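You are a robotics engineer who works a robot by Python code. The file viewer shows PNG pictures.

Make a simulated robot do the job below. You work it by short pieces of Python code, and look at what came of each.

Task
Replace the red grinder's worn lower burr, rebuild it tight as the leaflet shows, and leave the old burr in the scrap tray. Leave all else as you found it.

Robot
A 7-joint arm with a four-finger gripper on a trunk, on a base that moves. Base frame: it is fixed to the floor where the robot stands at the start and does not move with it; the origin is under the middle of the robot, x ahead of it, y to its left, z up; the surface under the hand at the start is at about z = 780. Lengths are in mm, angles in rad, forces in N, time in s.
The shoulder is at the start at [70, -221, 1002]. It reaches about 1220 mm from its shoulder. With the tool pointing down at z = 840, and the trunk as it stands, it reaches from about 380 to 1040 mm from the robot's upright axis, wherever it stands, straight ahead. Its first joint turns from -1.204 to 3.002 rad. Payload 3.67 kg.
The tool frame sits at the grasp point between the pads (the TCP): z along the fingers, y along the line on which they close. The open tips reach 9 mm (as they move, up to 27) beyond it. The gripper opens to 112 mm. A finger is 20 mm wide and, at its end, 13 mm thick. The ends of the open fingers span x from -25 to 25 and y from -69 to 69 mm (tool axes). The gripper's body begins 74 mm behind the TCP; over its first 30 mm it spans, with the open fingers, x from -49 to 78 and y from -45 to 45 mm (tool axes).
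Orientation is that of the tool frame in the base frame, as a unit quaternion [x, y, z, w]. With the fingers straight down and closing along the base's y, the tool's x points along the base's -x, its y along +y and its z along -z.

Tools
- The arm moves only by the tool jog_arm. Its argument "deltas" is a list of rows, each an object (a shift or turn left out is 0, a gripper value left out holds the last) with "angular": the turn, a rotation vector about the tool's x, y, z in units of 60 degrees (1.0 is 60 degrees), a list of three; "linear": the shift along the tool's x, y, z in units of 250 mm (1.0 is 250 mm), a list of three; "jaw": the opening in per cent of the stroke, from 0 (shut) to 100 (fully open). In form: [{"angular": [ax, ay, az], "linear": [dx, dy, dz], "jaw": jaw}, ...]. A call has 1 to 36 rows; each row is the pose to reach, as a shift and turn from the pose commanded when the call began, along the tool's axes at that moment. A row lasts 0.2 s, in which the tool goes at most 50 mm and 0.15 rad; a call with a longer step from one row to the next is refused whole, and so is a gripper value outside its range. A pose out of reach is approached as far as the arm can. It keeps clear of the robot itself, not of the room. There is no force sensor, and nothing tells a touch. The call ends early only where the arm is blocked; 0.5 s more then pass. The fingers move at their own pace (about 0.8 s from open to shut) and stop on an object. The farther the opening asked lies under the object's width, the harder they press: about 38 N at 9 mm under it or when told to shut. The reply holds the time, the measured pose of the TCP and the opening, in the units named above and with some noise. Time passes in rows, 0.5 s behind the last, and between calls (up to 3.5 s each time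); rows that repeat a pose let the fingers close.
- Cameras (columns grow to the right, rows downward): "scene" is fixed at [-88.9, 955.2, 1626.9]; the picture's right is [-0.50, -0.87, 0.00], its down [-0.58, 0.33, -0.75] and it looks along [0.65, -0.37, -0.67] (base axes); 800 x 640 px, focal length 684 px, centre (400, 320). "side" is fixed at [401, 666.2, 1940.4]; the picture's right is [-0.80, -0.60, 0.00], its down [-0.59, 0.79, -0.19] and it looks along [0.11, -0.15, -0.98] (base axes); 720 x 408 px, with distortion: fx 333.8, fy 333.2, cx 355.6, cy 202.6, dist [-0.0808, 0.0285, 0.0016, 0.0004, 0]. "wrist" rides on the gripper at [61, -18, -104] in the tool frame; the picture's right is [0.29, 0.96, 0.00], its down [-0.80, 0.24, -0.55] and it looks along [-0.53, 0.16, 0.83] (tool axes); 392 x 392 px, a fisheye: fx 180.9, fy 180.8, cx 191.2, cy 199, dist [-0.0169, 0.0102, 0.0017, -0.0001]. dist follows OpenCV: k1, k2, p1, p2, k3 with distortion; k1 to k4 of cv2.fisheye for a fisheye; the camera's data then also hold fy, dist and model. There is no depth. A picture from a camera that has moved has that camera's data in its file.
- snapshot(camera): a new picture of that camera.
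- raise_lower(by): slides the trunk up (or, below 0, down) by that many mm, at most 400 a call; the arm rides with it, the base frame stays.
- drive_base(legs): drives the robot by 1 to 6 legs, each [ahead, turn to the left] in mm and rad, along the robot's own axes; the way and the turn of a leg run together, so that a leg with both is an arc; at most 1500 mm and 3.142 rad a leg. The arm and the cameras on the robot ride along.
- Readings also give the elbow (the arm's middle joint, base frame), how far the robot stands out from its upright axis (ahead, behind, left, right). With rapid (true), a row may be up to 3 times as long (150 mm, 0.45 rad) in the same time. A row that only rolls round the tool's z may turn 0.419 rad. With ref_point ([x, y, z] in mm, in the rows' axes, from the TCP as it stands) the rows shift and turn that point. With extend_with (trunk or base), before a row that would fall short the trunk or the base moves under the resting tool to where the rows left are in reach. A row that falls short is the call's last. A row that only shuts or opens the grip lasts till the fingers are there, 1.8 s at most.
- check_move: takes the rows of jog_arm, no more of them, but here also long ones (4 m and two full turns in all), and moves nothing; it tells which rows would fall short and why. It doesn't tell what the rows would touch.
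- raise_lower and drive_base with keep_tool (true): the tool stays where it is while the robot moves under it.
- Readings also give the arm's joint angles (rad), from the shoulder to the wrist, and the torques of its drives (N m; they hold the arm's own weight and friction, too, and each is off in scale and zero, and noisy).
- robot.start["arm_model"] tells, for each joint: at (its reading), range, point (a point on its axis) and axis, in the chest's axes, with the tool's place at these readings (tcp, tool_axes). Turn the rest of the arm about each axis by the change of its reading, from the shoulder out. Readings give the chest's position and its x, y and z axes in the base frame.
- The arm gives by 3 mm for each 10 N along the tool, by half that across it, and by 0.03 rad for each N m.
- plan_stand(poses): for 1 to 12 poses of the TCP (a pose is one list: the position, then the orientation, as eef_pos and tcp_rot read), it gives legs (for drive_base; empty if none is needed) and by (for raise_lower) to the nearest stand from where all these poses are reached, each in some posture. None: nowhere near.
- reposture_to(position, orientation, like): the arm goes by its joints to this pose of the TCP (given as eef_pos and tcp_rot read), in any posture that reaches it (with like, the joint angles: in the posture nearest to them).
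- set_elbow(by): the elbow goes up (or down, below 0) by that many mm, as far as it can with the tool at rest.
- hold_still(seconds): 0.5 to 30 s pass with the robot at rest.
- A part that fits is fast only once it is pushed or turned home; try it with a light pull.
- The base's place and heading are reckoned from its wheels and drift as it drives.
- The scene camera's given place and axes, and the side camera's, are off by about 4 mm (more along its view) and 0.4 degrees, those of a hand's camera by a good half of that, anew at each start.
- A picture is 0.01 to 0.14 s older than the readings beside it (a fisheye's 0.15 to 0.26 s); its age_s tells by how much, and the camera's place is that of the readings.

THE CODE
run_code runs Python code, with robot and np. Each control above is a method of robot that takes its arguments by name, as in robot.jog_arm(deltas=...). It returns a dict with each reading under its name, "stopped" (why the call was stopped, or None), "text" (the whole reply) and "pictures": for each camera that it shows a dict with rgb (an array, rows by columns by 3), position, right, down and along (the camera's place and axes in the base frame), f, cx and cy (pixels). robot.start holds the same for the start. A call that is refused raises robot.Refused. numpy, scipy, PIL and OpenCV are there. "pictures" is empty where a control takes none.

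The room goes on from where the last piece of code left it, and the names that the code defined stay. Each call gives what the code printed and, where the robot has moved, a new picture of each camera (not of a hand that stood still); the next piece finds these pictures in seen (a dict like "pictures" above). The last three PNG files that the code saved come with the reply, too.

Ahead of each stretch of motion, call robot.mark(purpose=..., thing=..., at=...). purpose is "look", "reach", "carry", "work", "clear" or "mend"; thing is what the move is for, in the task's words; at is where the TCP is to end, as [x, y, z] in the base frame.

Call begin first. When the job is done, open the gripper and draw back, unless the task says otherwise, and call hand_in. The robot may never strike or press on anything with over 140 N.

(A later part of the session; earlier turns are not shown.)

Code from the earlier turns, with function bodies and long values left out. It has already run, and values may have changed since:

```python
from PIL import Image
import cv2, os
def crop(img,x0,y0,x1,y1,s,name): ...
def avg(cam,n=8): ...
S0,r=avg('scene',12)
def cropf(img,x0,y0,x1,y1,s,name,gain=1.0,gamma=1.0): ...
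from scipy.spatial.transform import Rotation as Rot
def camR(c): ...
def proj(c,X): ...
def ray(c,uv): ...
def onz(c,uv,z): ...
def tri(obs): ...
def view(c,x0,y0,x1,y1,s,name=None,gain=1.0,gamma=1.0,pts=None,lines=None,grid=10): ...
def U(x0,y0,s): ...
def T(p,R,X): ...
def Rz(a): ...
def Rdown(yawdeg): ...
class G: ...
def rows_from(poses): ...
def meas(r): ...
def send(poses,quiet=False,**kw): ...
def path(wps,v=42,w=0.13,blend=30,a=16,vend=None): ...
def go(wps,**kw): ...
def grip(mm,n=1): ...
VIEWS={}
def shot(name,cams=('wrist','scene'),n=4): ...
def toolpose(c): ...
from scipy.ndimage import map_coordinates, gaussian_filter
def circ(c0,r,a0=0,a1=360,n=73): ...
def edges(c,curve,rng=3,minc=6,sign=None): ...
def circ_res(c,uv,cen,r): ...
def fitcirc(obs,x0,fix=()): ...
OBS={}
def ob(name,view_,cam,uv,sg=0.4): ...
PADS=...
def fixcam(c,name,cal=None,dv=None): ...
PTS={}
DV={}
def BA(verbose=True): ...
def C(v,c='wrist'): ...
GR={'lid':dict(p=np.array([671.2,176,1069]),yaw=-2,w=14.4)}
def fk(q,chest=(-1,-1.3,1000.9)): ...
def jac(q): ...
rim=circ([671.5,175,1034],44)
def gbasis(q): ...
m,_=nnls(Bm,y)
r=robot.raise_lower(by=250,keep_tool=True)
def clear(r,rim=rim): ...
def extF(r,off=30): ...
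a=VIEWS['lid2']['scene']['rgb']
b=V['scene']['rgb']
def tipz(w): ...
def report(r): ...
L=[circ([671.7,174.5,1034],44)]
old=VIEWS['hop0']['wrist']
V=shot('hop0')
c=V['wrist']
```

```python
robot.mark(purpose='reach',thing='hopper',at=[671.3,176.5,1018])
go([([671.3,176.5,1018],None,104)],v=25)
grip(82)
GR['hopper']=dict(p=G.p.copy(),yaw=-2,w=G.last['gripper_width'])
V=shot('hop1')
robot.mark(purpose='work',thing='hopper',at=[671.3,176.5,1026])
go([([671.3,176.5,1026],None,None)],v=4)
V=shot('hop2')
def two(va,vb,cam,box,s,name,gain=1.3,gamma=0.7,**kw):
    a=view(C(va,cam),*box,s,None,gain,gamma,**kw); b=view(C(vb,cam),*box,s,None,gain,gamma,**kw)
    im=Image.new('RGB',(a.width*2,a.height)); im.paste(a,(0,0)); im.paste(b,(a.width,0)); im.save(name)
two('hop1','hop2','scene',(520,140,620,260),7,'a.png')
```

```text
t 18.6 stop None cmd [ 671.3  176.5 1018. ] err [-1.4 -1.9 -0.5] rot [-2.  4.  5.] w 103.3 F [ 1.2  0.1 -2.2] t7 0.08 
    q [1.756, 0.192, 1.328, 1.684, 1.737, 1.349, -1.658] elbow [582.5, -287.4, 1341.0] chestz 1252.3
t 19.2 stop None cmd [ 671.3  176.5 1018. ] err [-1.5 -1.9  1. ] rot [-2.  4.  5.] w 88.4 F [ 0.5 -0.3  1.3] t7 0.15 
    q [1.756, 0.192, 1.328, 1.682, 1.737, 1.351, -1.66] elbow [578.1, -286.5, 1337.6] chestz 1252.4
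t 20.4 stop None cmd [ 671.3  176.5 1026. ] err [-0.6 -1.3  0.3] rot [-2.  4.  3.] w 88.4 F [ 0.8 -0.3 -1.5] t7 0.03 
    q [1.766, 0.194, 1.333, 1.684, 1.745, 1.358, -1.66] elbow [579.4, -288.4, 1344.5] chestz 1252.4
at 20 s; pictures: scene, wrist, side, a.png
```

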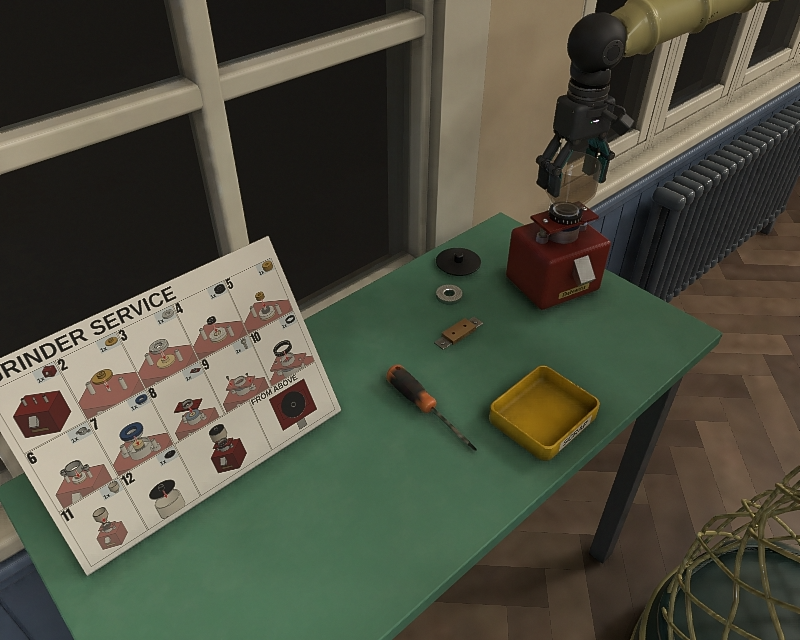

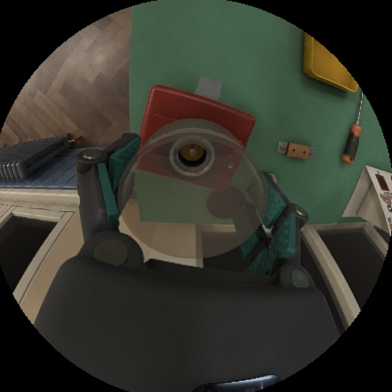

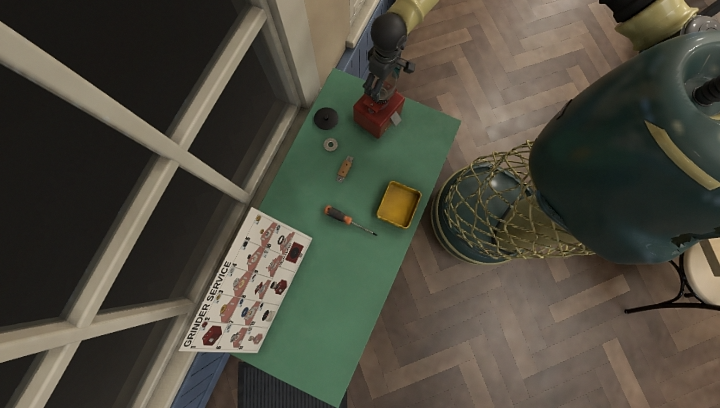

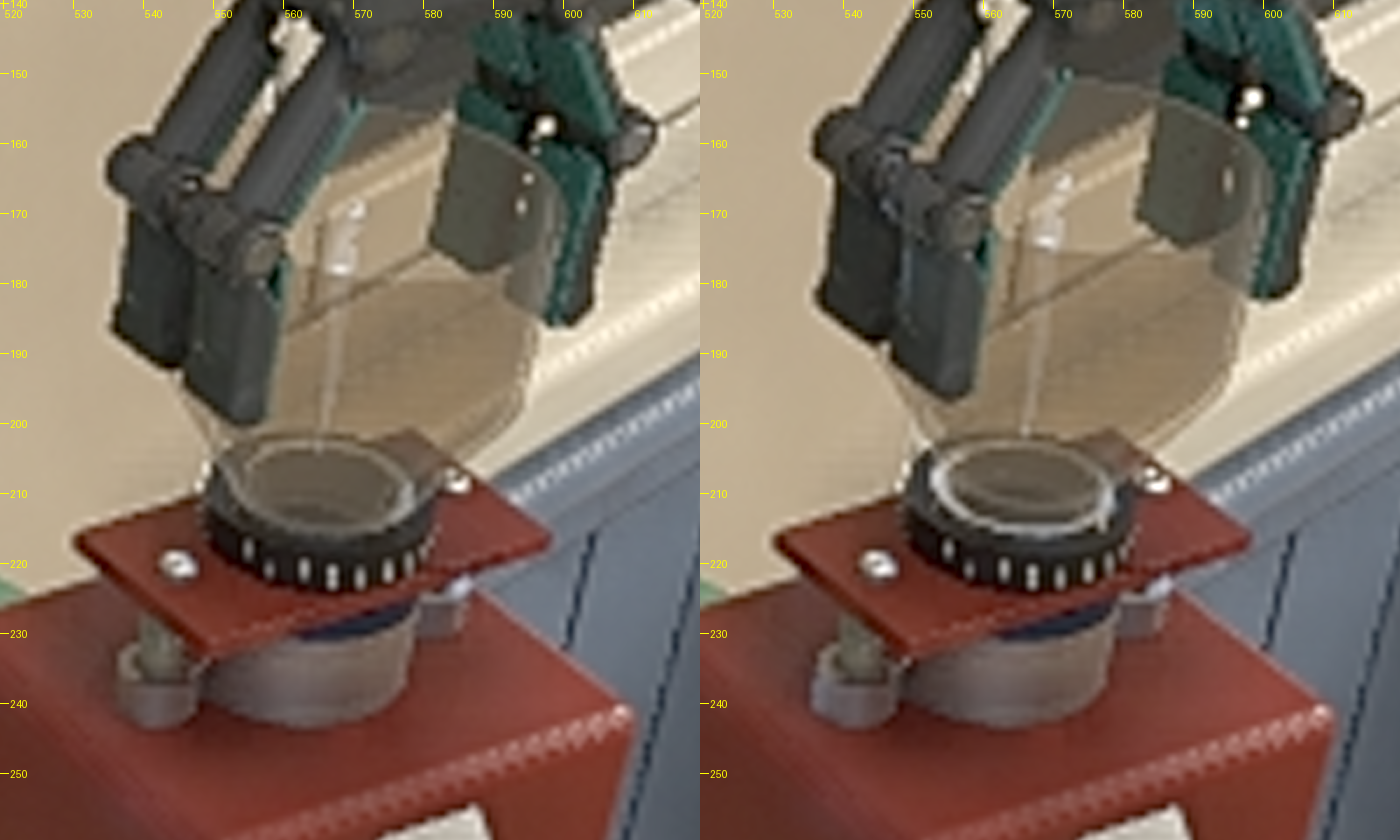

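```python
robot.mark(purpose='carry',thing='hopper',at=[671.3,176.5,1062])
go([([671.3,176.5,1062],None,None)],v=20)
V=shot('hop3')
L=[circ([671.5,175.2,z],r_) for z,r_ in ((938+44,18),)]
view(C('hop3','scene'),520,150,620,260,9,'a.png',1.3,0.7,lines=L)
view(C('hop3'),140,95,250,205,9,'b.png',1.3,0.7)
```

```text
t 21.4 stop None cmd [ 671.3  176.5 1062. ] err [ 0.3 -1.2  0.4] rot [-2.  4.  5.] w 88.4 F [ 0.8 -0.  -1.1] t7 0.11 
    q [1.801, 0.199, 1.361, 1.682, 1.784, 1.389, -1.67] elbow [571.5, -292.2, 1362.3] chestz 1252.3
at 21 s; pictures: scene, wrist, side, a.png, b.png
```

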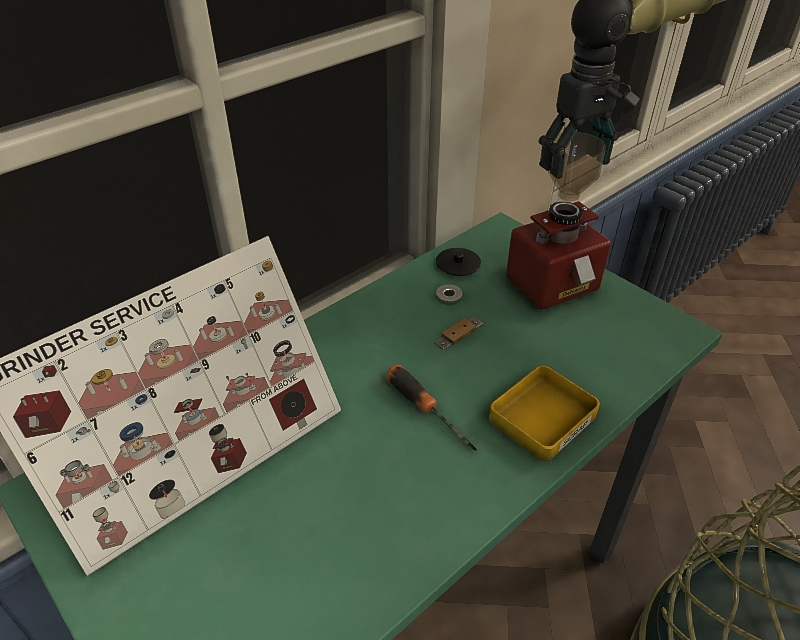

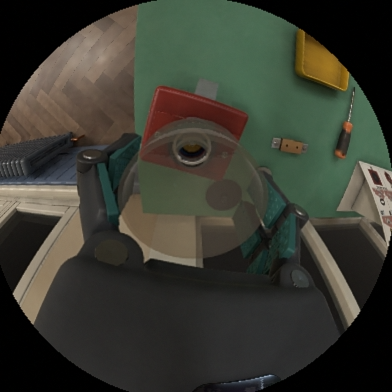

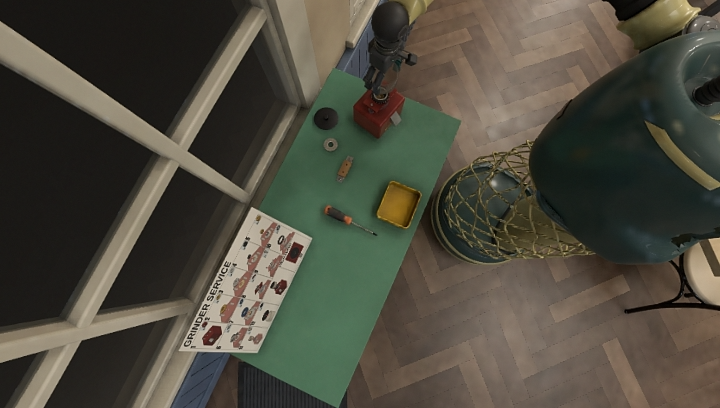

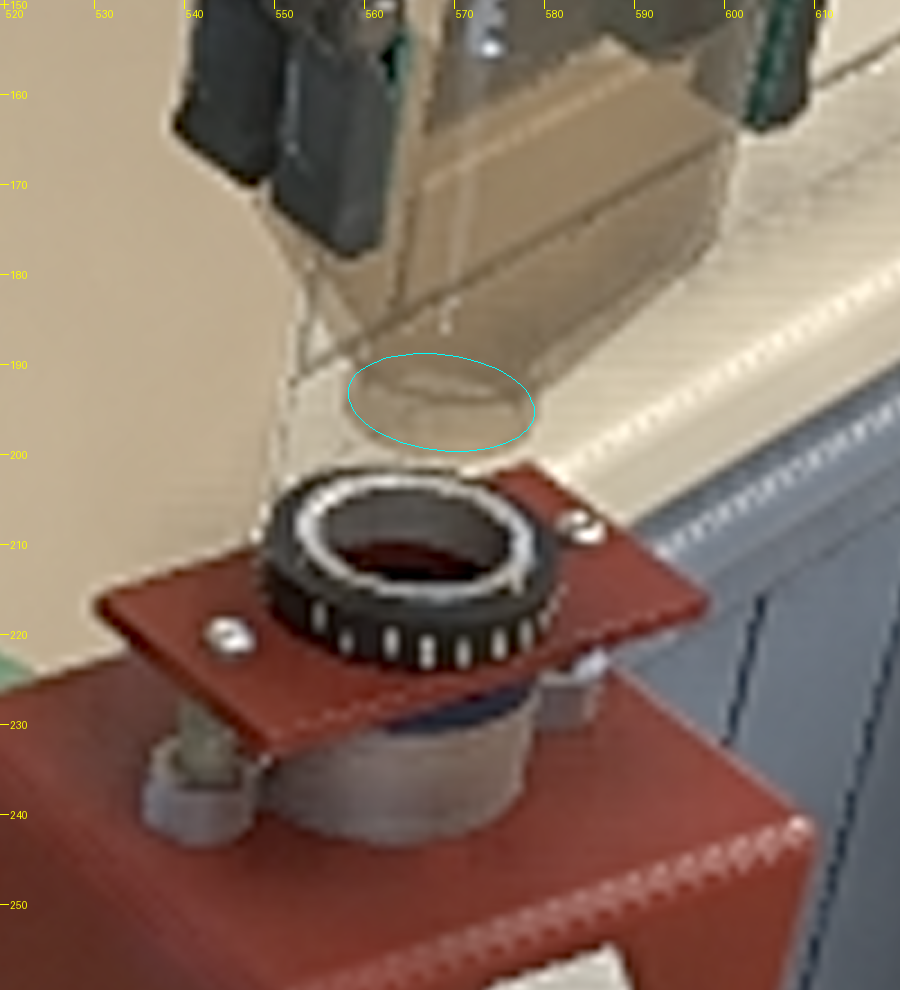

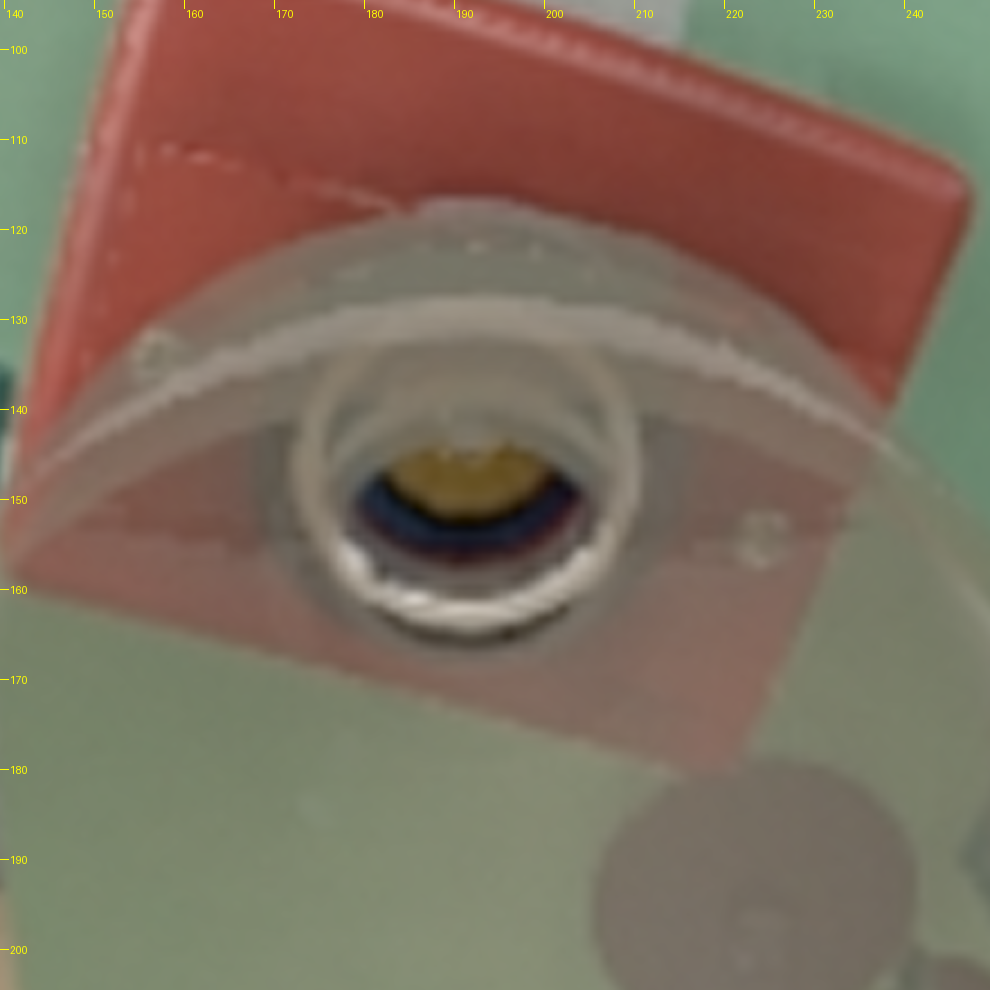

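```python
robot.mark(purpose='carry',thing='hopper',at=[828,180,860])
go([([828,180,1060],None,None),([828,180,872],None,None),([828,180,860.5],None,None,6)],blend=70)
V=shot('hop4')
view(C('hop4','scene'),450,130,570,270,7,'a.png',1.3,0.7,lines=[circ([828.2,178.7,780],18)])
```

```text
t 24.5 stop None cmd [828.  180.  860.5] err [ 0.3 -0.8 -0.9] rot [ 2. -4.  3.] w 88.4 F [ 0.9 -0.8 -1.9] t7 0.04 
    q [1.545, 0.054, 1.241, 1.176, 1.676, 1.251, -1.998] elbow [589.2, -214.6, 1229.0] chestz 1252.4
at 25 s; pictures: scene, wrist, side, a.png
```

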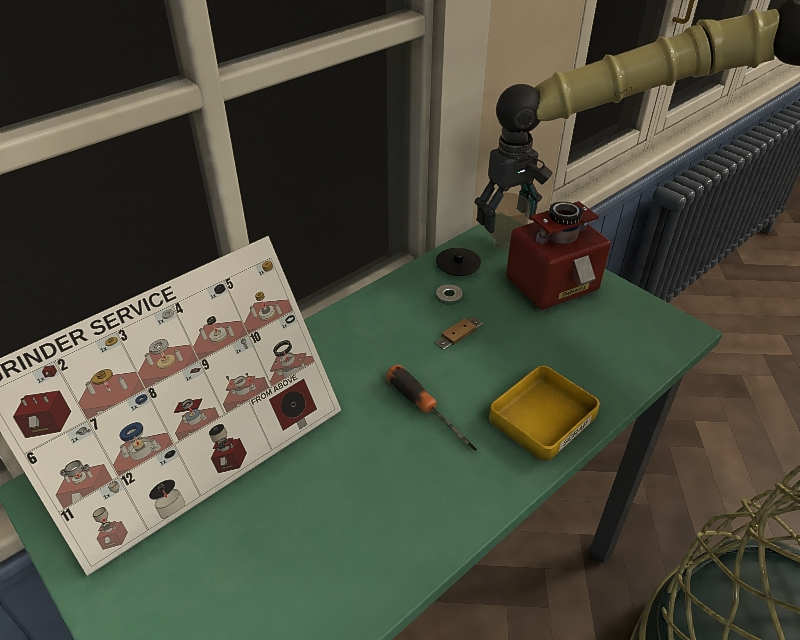

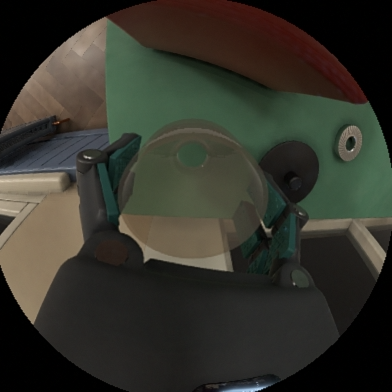

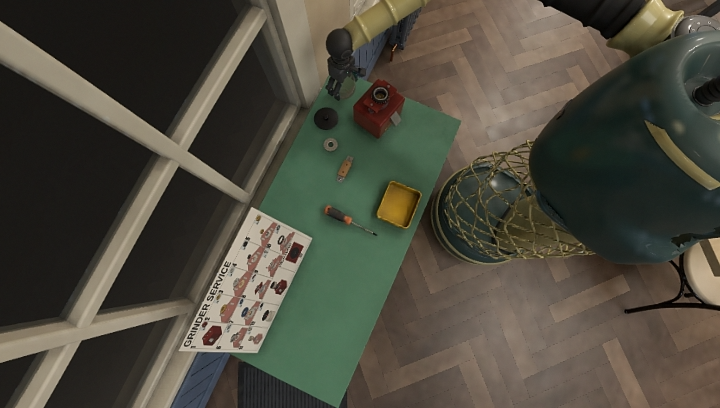

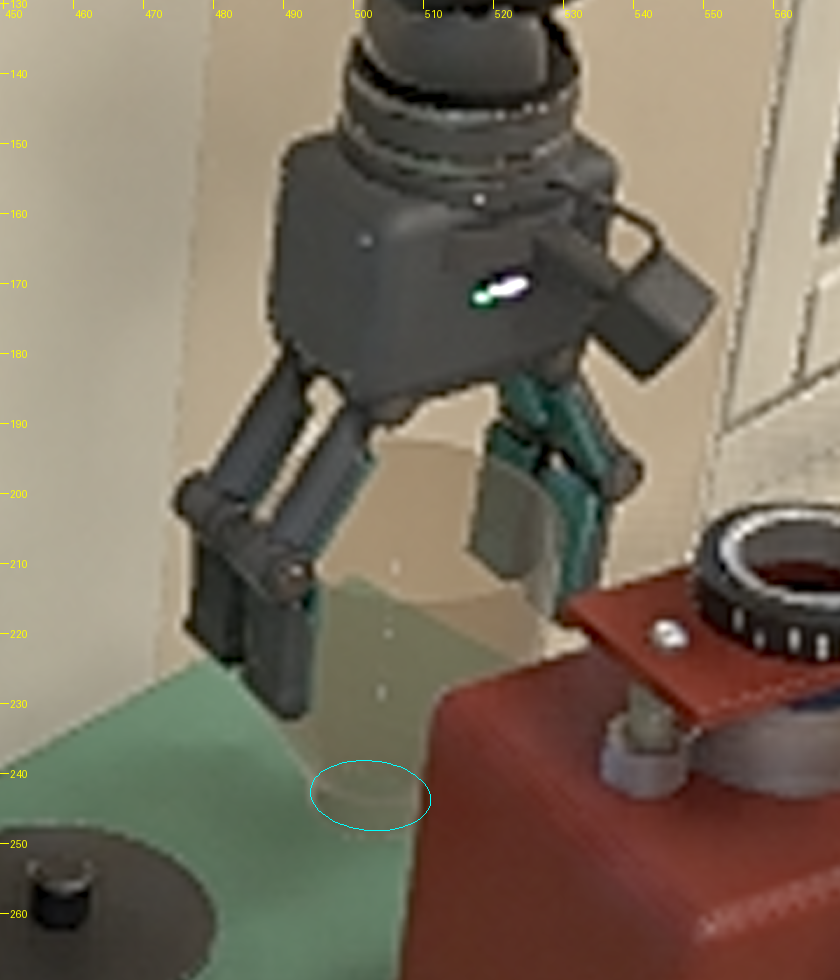

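```python
go([([828,180,858.3],None,None)])
```

```text
t 25.1 stop None cmd [828.  180.  858.3] err [ 0.4 -0.8  1. ] rot [-0. -4.  3.] w 88.4 F [ 1.6 -1.7  2.1] t7 0.19 
    q [1.545, 0.052, 1.239, 1.175, 1.674, 1.251, -1.998] elbow [591.2, -213.3, 1227.3] chestz 1252.4
at 25 s; pictures: scene, wrist, side
```

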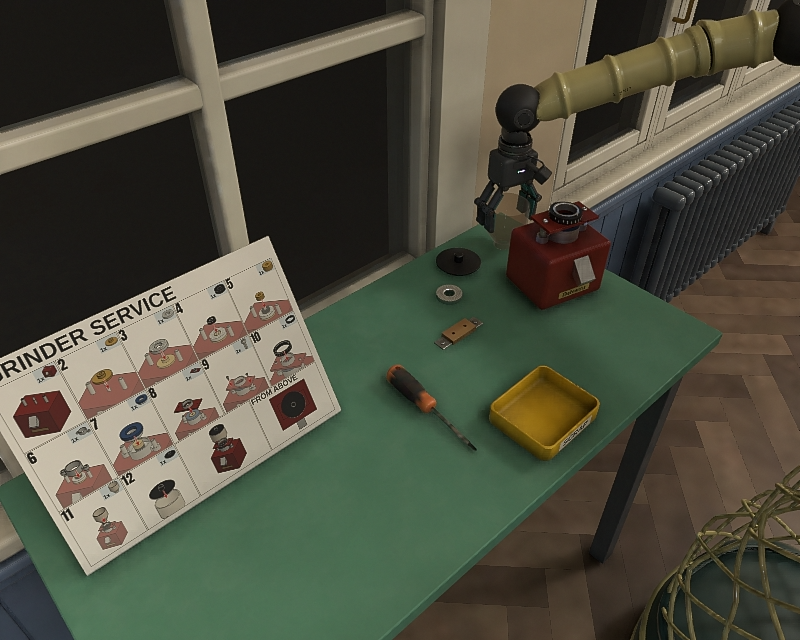

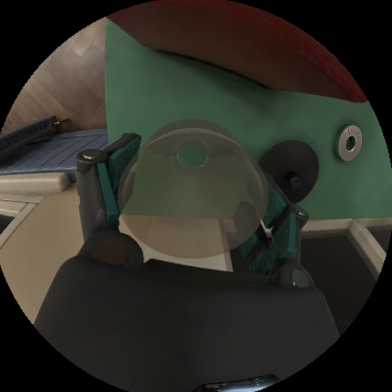

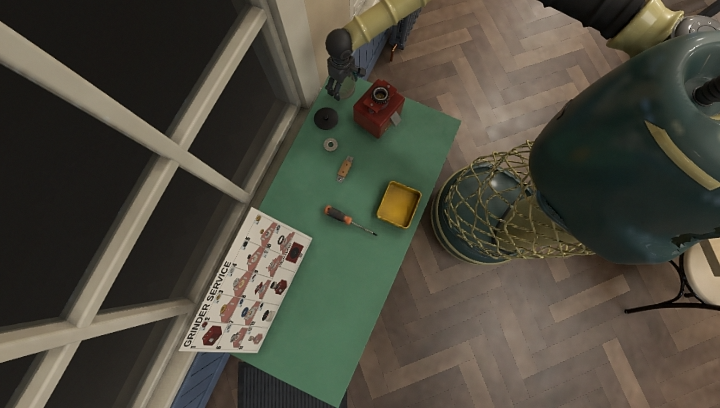

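```python
GR['hopper']['park']=G.p.copy()+[0,0,1]
robot.mark(purpose='clear',thing='hopper',at=[828,180,930])
grip(108)
robot.mark(purpose='reach',thing='adjusting ring',at=[671.5,176.5,992])
go([([828,180,925],None,108),([800,180,1010],None,100),([671.5,176.5,1005],None,76),([671.5,176.5,992],None,74,6)],blend=40)
```

```text
t 25.8 stop None cmd [828.  180.  858.3] err [-0.1 -0.8 -1.2] rot [-0. -6.  5.] w 107.5 F [ 0.4 -0.7 -0.5] t7 0.16 
    q [1.543, 0.052, 1.237, 1.173, 1.674, 1.25, -1.998] elbow [589.6, -216.1, 1225.5] chestz 1252.3
t 28.7 stop None cmd [671.5 176.5 992. ] err [-0.8 -1.5 -1. ] rot [ 4. -4.  3.] w 73.7 F [ 0.8  0.2 -0.7] t7 0.13 
    q [1.742, 0.188, 1.3, 1.688, 1.71, 1.314, -1.649] elbow [581.4, -284.8, 1327.5] chestz 1249.5
at 29 s; pictures: scene, wrist, side
```

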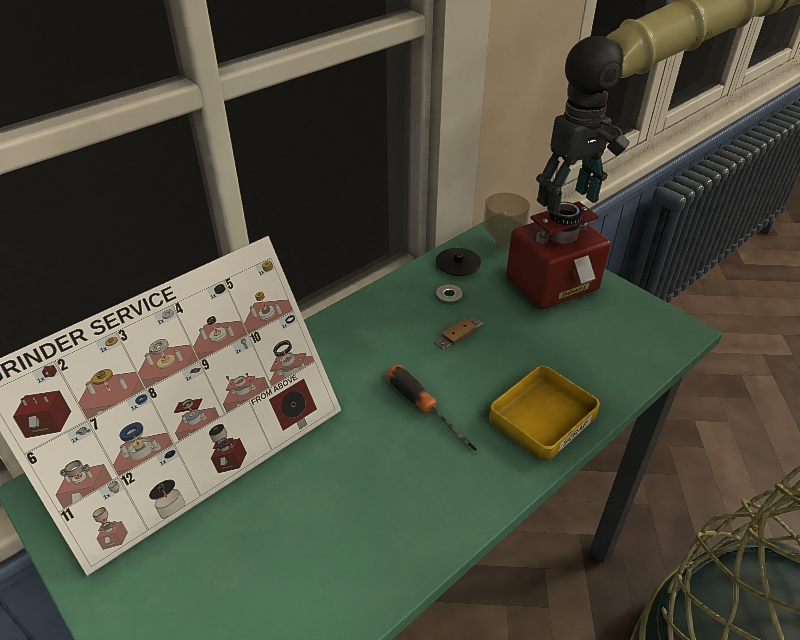

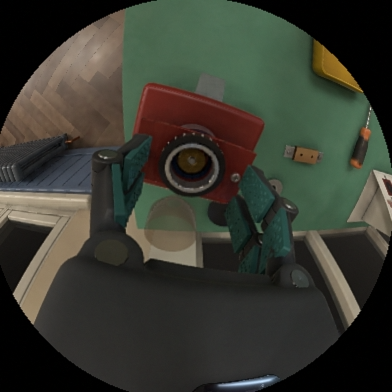

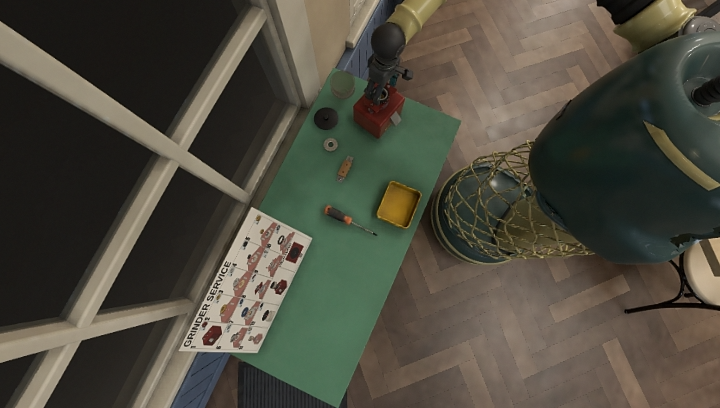

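```python
V=shot('ring0',n=6); print(toolpose(V['wrist'])[0]-G.p)
view(C('ring0'),125,100,265,220,8,'a.png',1.3,0.7)
view(C('ring0','scene'),450,140,620,290,6,'b.png',1.3,0.7)
```

```text
[-0.06 -1.44 -0.07]
at 29 s; pictures: a.png, b.png
```

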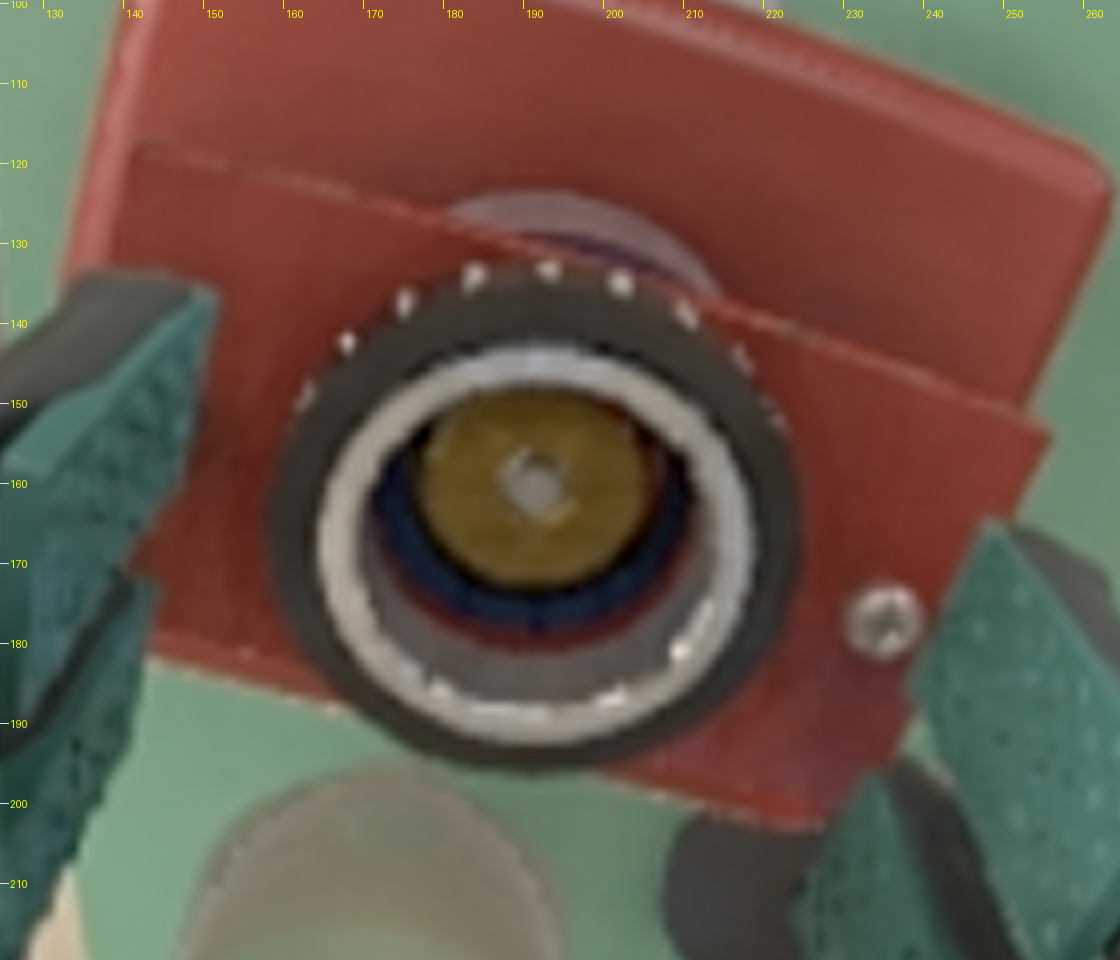

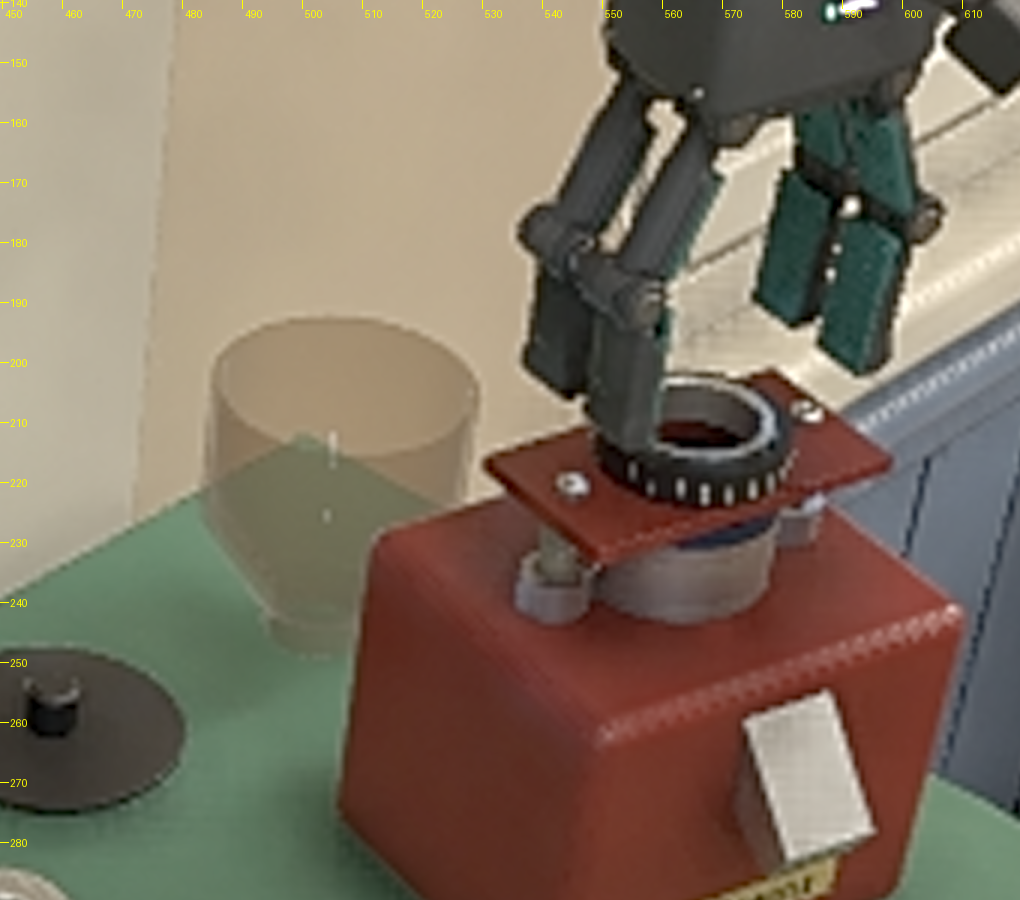

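```python
A_=[];B_=[]
for k,v in VIEWS.items():
    p,R=meas(v['r']); c=v['wrist']; c=v.get('raw',c); A_.append(camR(c)@R); B_.append(R.T@(c['position']-p))
u_,_,vt=np.linalg.svd(np.mean(A_,0)); Rc_t=u_@vt; print(Rc_t.round(4).tolist(),np.mean(B_,0),np.std(B_,0))
print(np.std([Rot.from_matrix(a@Rc_t.T).as_rotvec() for a in A_],0)*1000)
PC=np.array([61.,-17.6,-103.6])
def fuse(v):
    if 'wrist' not in v: return
    if 'raw' not in v: v['raw']=v['wrist']
    p1,R1=toolpose(v['raw']); p2,R2=meas(v['r'])
    R=Rot.from_matrix(np.array([R1,R2])).mean().as_matrix(); p=(p1+p2)/2
    c=dict(v['raw']); c['position']=p+R@PC; c['right'],c['down'],c['along']=Rc_t@R.T; v['wrist']=c; v['pt']=p; v['Rt']=R
for v in VIEWS.values(): fuse(v)
_shot=shot
def shot(name,cams=('wrist','scene'),n=4):
    v=_shot(name,cams,n); fuse(v); DV.pop(name,None); return v
def blob(c,uv,rad=2.5,dark=True):
    img=np.asarray(c['rgb'],float).mean(2); uv=np.array(uv,float)
    x0,y0=int(round(uv[0])),int(round(uv[1])); n=int(rad+1)
    sub=gaussian_filter(img,0.7)[y0-n:y0+n+1,x0-n:x0+n+1]
    j,i=np.unravel_index(sub.argmin() if dark else sub.argmax(),sub.shape); uv=np.array([x0-n+i,y0-n+j],float)
    for it in range(5):
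        yy,xx=np.mgrid[int(uv[1])-6:int(uv[1])+8,int(uv[0])-6:int(uv[0])+8]; s=img[yy,xx]; d=np.hypot(xx-uv[0],yy-uv[1])
        bg=np.median(s[(d>rad)&(d<rad+1.2)]); w=np.clip((bg-s) if dark else (s-bg),0,None)*np.clip(rad+0.5-d,0,1); w=np.clip(w-0.15*w.max(),0,None)
        uv=np.array([(w*xx).sum(),(w*yy).sum()])/w.sum()
    return uv
for vn in ['start','lid0','lid1','lid2','hop0','hop1','hop2','hop3','ring0']:
    for h in ('h1','h2'):
        g=proj(C(vn),PTS[h])[0]; b=blob(C(vn),g,2.0); ob(h,vn,'wrist',b,0.25); print(vn,h,b-g,end='; ')
for h in ('h1','h2'): ob(h,'start','scene',blob(S0,OBS[h]['start','scene'][0]),0.2)
ur=U(125,100,8); uh=U(125,95,8); uh3=U(140,95,9); us3=U(520,150,9)
ob('screw1','ring0','wrist',ur(885,625),.3); ob('screw1','hop0','wrist',uh(797,472),.4); ob('screw1','hop3','wrist',uh3(765,540),.4)
ob('screw2','hop0','wrist',uh(268,312),.5); ob('screw2','hop3','wrist',uh3(157,356),.5); ob('screw2','hop3','scene',us3(581,524),.35)
ob('spindle','ring0','wrist',ur(535,485),.4); ob('spindle','hop0','wrist',uh(538,374),.4)
ob('plateFL','ring0','wrist',ur(1056,434),.5); ob('plateFL','hop3','scene',us3(271,740),.6)
ob('plateFR','ring0','wrist',ur(138,143),.7); ob('plateFR','hop3','scene',us3(711,602),.5)
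us4=U(450,140,6)
PADS+= [('ring0','wrist',ur(217,292),25,-1,73.7),('ring0','wrist',ur(990,518),25,1,73.7),('ring0','wrist',ur(905,688),5,1,73.7),('ring0','wrist',ur(866,770),-5,1,73.7),('ring0','wrist',ur(160,585),-5,-1,73.7),
 ('ring0','scene',us4(754,299),-25,-1,73.7),('ring0','scene',us4(796,327),-5,-1,73.7),('ring0','scene',us4(819,347),5,-1,73.7),('ring0','scene',us4(864,376),25,-1,73.7)]
ul=U(110,90,6)
PADS+= [('lid1','wrist',ul(428,314),25,-1,31.8),('lid1','wrist',ul(680,384),25,1,31.8),('lid1','wrist',ul(617,518),5,1,31.8),('lid1','wrist',ul(591,582),-5,1,31.8),('lid1','wrist',ul(548,690),-25,1,31.8)]
print(); BA()
```

```text
[[0.2882, 0.9576, -0.0003], [-0.7972, 0.2397, -0.554], [-0.5304, 0.1599, 0.8325]] [  61.01  -17.65 -103.39] [0.74 0.63 1.08]
[1.27 1.42 1.42]
start h1 [-0.3  0.5]; start h2 [-0.15  0.2 ]; lid0 h1 [-0.28  0.14]; lid0 h2 [-0.35  0.1 ]; lid1 h1 [-0.52  0.14]; lid1 h2 [-0.53  0.33]; lid2 h1 [0.05 0.82]; lid2 h2 [0.21 0.72]; hop0 h1 [-0.2  -0.63]; hop0 h2 [-0.27 -0.56]; hop1 h1 [ 0.02 -0.72]; hop1 h2 [ 0.02 -0.56]; hop2 h1 [ 0.01 -0.19]; hop2 h2 [-0.18 -0.  ]; hop3 h1 [0.19 0.44]; hop3 h2 [0.1  0.41]; ring0 h1 [-0.16 -0.17]; ring0 h2 [-0.41 -0.31]; 
scene [-1.13  0.05  3.09 -3.51 -0.46 -4.82] +- [2.29 2.38 3.22 2.09 1.89 2.24]
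side [-0.89  0.16 -2.95 -0.39  0.28 -0.08] +- [2.58 2.64 3.66 2.35 2.33 2.75]
wrist [-1.53 -1.26  0.43 -0.64  0.44  0.44] +- [0.36 0.56 0.95 2.19 2.22 1.81]
screw1 [672.86 219.14 941.59] +- [0.56 0.46 1.25]
knobtop [ 671.64  174.25 1052.58] +- [0.76 0.56 1.4 ]
spoutTL [609.49 194.36 885.69] +- [1.3  1.22 1.97]
spoutTR [608.46 162.93 886.81] +- [1.4  1.41 2.11]
spoutBL [579.19 195.02 852.98] +- [0.86 0.78 1.54]
spoutBR [577.83 163.51 853.95] +- [0.85 0.81 1.58]
burr [740.62 369.34 787.49] +- [2.05 1.47 2.55]
h1 [646.31 396.53 789.15] +- [0.87 0.88 1.4 ]
h2 [639.97 425.61 789.61] +- [0.91 0.94 1.42]
tip [408.63 535.4  786.92] +- [1.38 1.4  2.01]
tabcornerFar [931.88 107.38 776.94] +- [3.23 2.82 3.68]
tabcornerNear [407.03  -5.54 779.67] +- [1.28 2.43 3.18]
screw2 [668.98 130.14 941.44] +- [0.78 0.76 1.58]
spindle [671.98 175.2  928.08] +- [2.33 0.79 6.68]
plateFL [644.16 231.17 938.55] +- [0.7  0.71 1.48]
plateFR [639.07 121.94 937.39] +- [0.82 0.89 1.82]
tipz {31.8: 26.93, 50.2: 25.63, 73.7: 22.2, 112.4: 8.61} dw {31.8: -0.06, 50.2: 0.69, 73.7: 0.84, 112.4: 0.72}
   ('screw2', 'hop3', 'wrist', array([0.78, 0.17]))
   ('pad', 'start', 'wrist', 25, 1, array([-1.2 , -0.31]))
   ('pad', 'start', 'wrist', 5, 1, array([0.32, 1.59]))
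   ('pad', 'lid0', 'wrist', -25, 1, array([-0.47,  1.5 ]))
   ('pad', 'lid1', 'wrist', 25, 1, array([-1.24,  0.02]))
at 29 s; pictures: none, as the robot has not moved
```

```python
def autofit(items,x0,fix=(),it=3,rng=2.0):
    """items: (cam,a0,a1) arcs of one circle"""
    x=np.array(x0,float)
    for i in range(it):
        obs=[(c,edges(c,circ(x[:3],x[3],a0,a1,max(6,int(abs(a1-a0)/6))),rng=rng)) for c,a0,a1 in items]
        obs=[o for o in obs if len(o[1])]
        x,e=fitcirc(obs,x,fix)
    return x,round(float(e),2),[len(o[1]) for o in obs]
cw=C('ring0'); cs=C('hop3','scene')
xn=autofit([(cw,0,360),(cs,0,360)],[671,174.6,951,23],rng=1.2); print('neck outer',xn)
xr=autofit([(cw,-100,100),(cs,-100,30)],[671,174.6,950,29],rng=1.5); print('ring outer',xr)
L=[circ(xn[0][:3],xn[0][3]),circ(xr[0][:3],xr[0][3]),circ([*xr[0][:2],938],xr[0][3]),circ(xn[0][:3],19)]
view(cw,145,115,245,210,9,'a.png',1.3,0.7,lines=L)
view(cs,525,190,605,250,12,'b.png',1.3,0.7,lines=L)
```

```text
neck outer (array([670.86, 174.75, 952.15,  23.26]), 0.28, [60, 55])
ring outer (array([672.87, 175.33, 945.09,  30.59]), 0.45, [32, 18])
at 29 s; pictures: a.png, b.png
```

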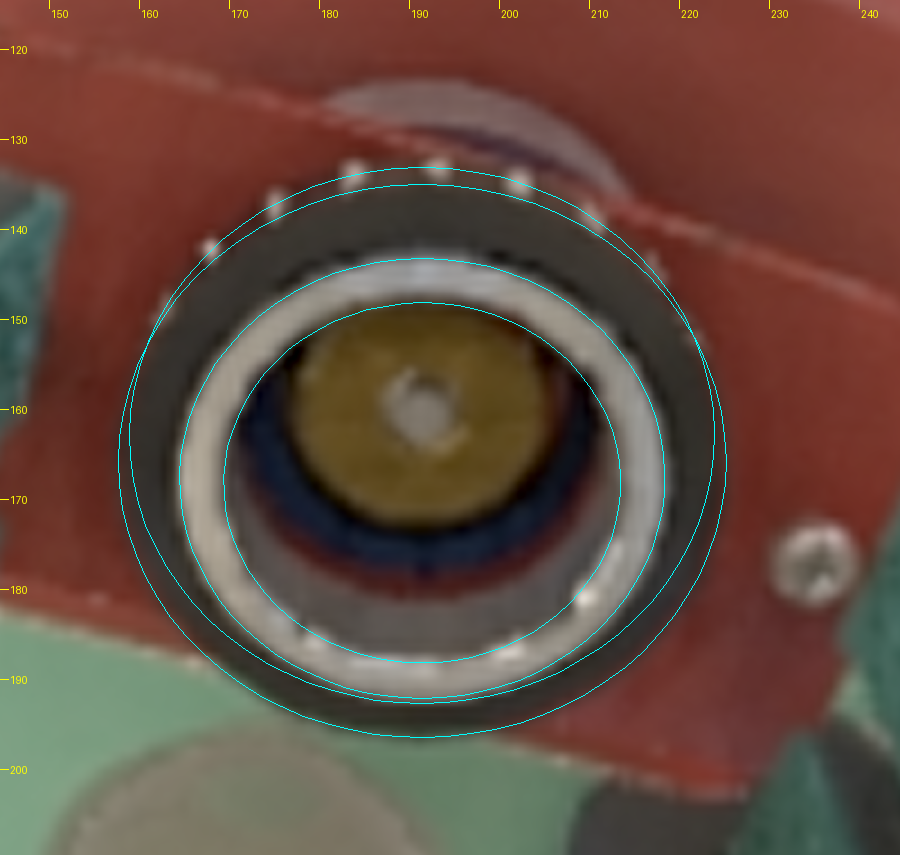

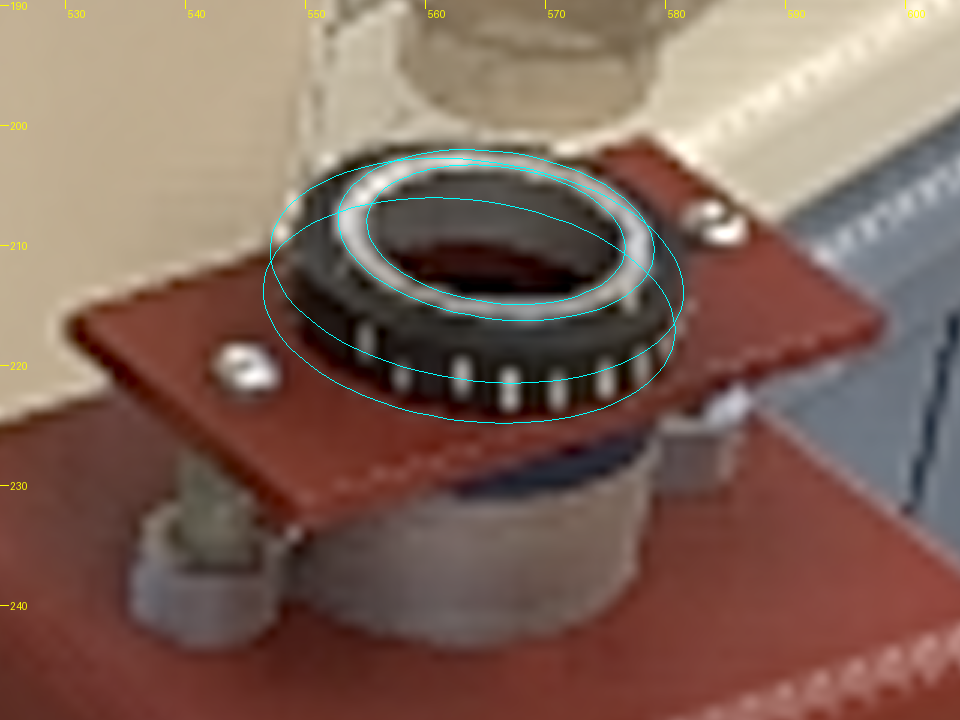

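```python
E=np.array([np.array(l['r']['eef_pos'])-l['p'] for l in G.log]+[toolpose(v['raw'])[0]-v['p'] for k,v in VIEWS.items() if k!='start'])
off=np.median(E,0); print(off,E.std(0))
ER=np.array([Rot.from_matrix(meas(l['r'])[1]@l['R'].T).as_rotvec() for l in G.log]); print(ER.mean(0)*1000,ER.std(0)*1000)
off=np.array([0,-1.3,-0.4])
G.p=G.p+off
for g in GR.values(): g['p']=g['p']+off; g['park']=g['park']+off
for l in G.log: l['p']=l['p']+off
for v in VIEWS.values(): v['p']=v['p']+off
AX=np.array([670.9,174.7]); YAW=-2.55
robot.mark(purpose='reach',thing='adjusting ring',at=[670.9,174.7,966.5])
go([([671.1,174.7,966.5],None,67)],v=15)
grip(51)
GR['ring']=dict(p=G.p.copy(),yaw=-2,w=G.last['gripper_width'])
V=shot('ring1')
robot.mark(purpose='work',thing='adjusting ring',at=[670.9,174.7,972])
go([([671.1,174.7,972],None,None)],v=3)
V=shot('ring2')
two('ring1','ring2','scene',(520,160,620,260),7,'a.png')
two('ring1','ring2','wrist',(130,110,260,230),5,'b.png')
```

```text
[-0.1  -1.4  -0.27] [0.74 0.54 1.57]
[0.75 0.24 1.78] [2.51 3.25 2.64]
t 29.7 stop None cmd [671.1 174.7 966.5] err [-1.8  0.6  2.2] rot [ 2. -4.  3.] w 66.4 F [ 0.5 -0.4  0.5] t7 0.14 
    q [1.709, 0.183, 1.29, 1.682, 1.677, 1.3, -1.644] elbow [583.0, -280.1, 1311.1] chestz 1251.2
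t 30.2 stop None cmd [671.1 174.7 966.5] err [-1.5  0.4  2. ] rot [ 2. -4.  3.] w 56.2 F [ 0.6 -0.6  1. ] t7 0.01 
    q [1.709, 0.185, 1.288, 1.682, 1.677, 1.3, -1.644] elbow [583.0, -280.1, 1311.1] chestz 1251.2
t 31.1 stop None cmd [671.1 174.7 972. ] err [-0.1  0.9  0.9] rot [ 2. -4.  3.] w 56.2 F [ 1.7 -0.1 -0.8] t7 0.08 
    q [1.714, 0.187, 1.292, 1.684, 1.682, 1.304, -1.644] elbow [580.7, -284.3, 1317.2] chestz 1251.2
at 31 s; pictures: scene, wrist, side, a.png, b.png
```

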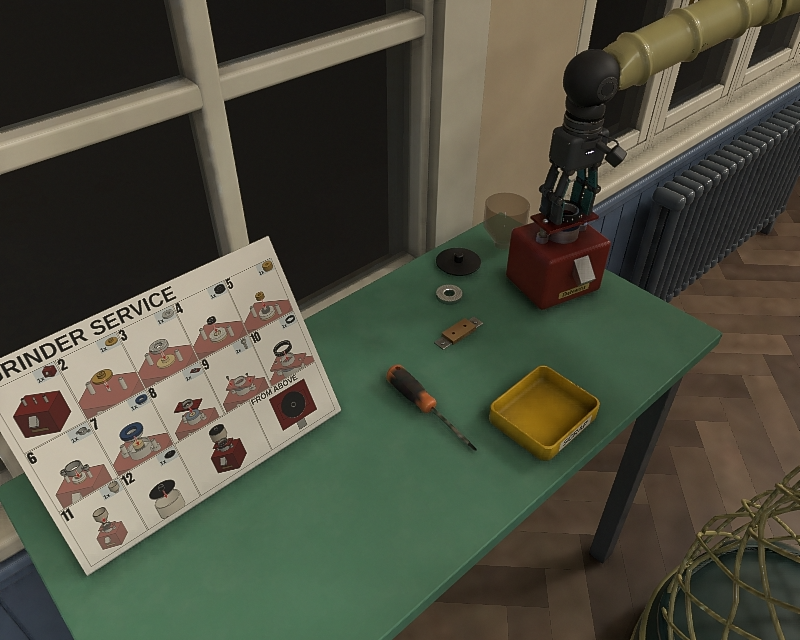

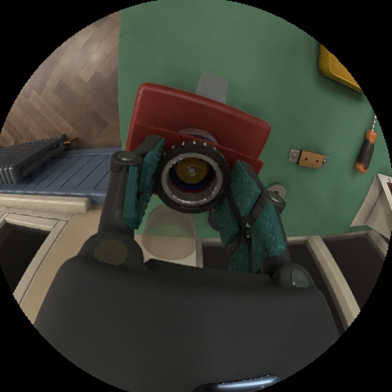

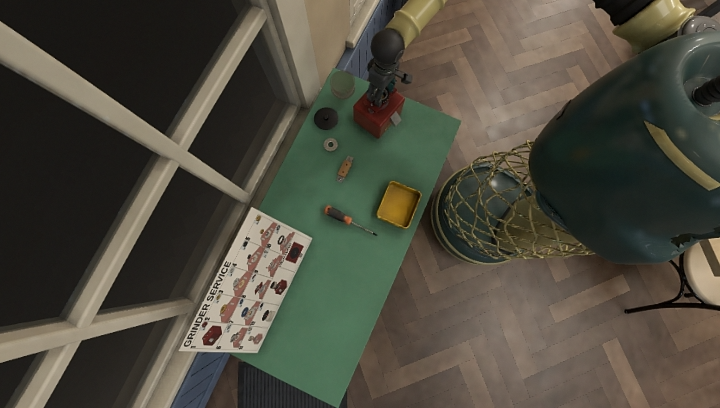

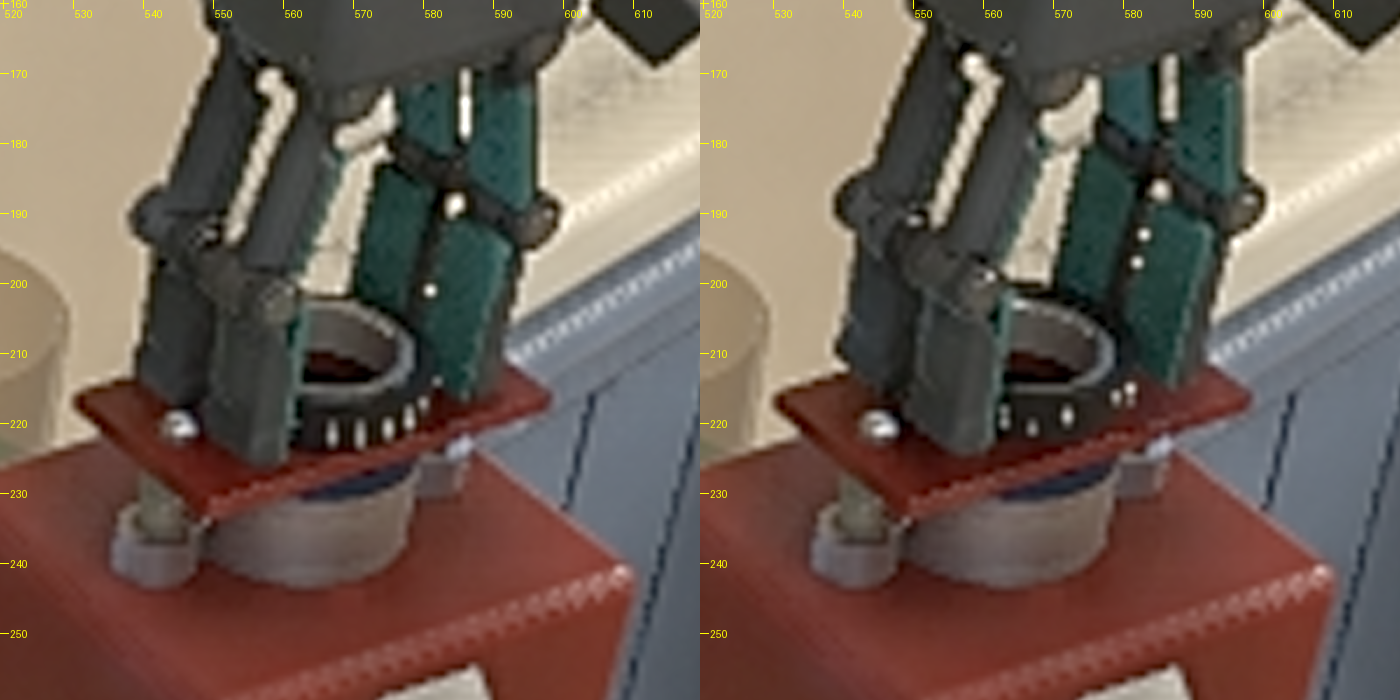

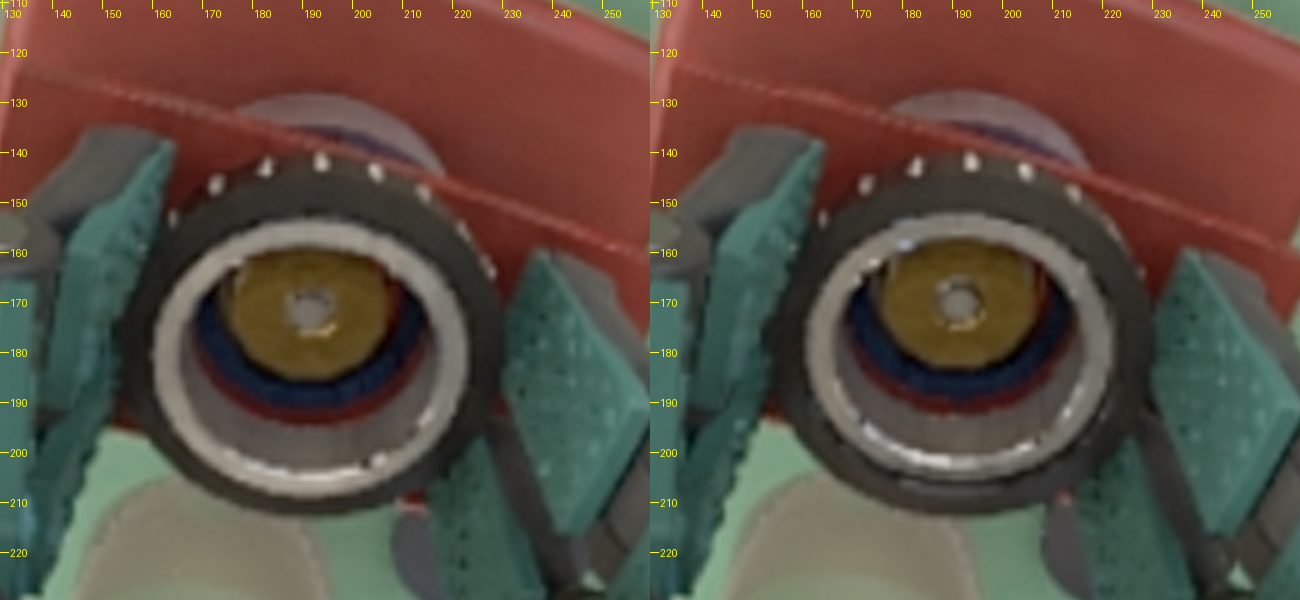

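```python
GR['ring']['p'][2]=967.8
robot.mark(purpose='carry',thing='adjusting ring',at=[452,72,809])
go([([671.1,174.7,1005],None,None,20),([452,72,985],None,None),([452,72,820],None,None),([452,72,809],None,None,6)],blend=25)
V=shot('ring3')
```

```text
t 34.3 stop None cmd [452.  72. 809.] err [-2.4  1.5  0.5] rot [0. 2. 1.] w 56.2 F [1.7 0.3 0.2] t7 0.14 
    q [1.573, 0.3, 1.061, 2.176, 1.265, 1.157, -1.166] elbow [574.8, -347.2, 1231.9] chestz 1250.7
at 34 s; pictures: scene, wrist, side
```

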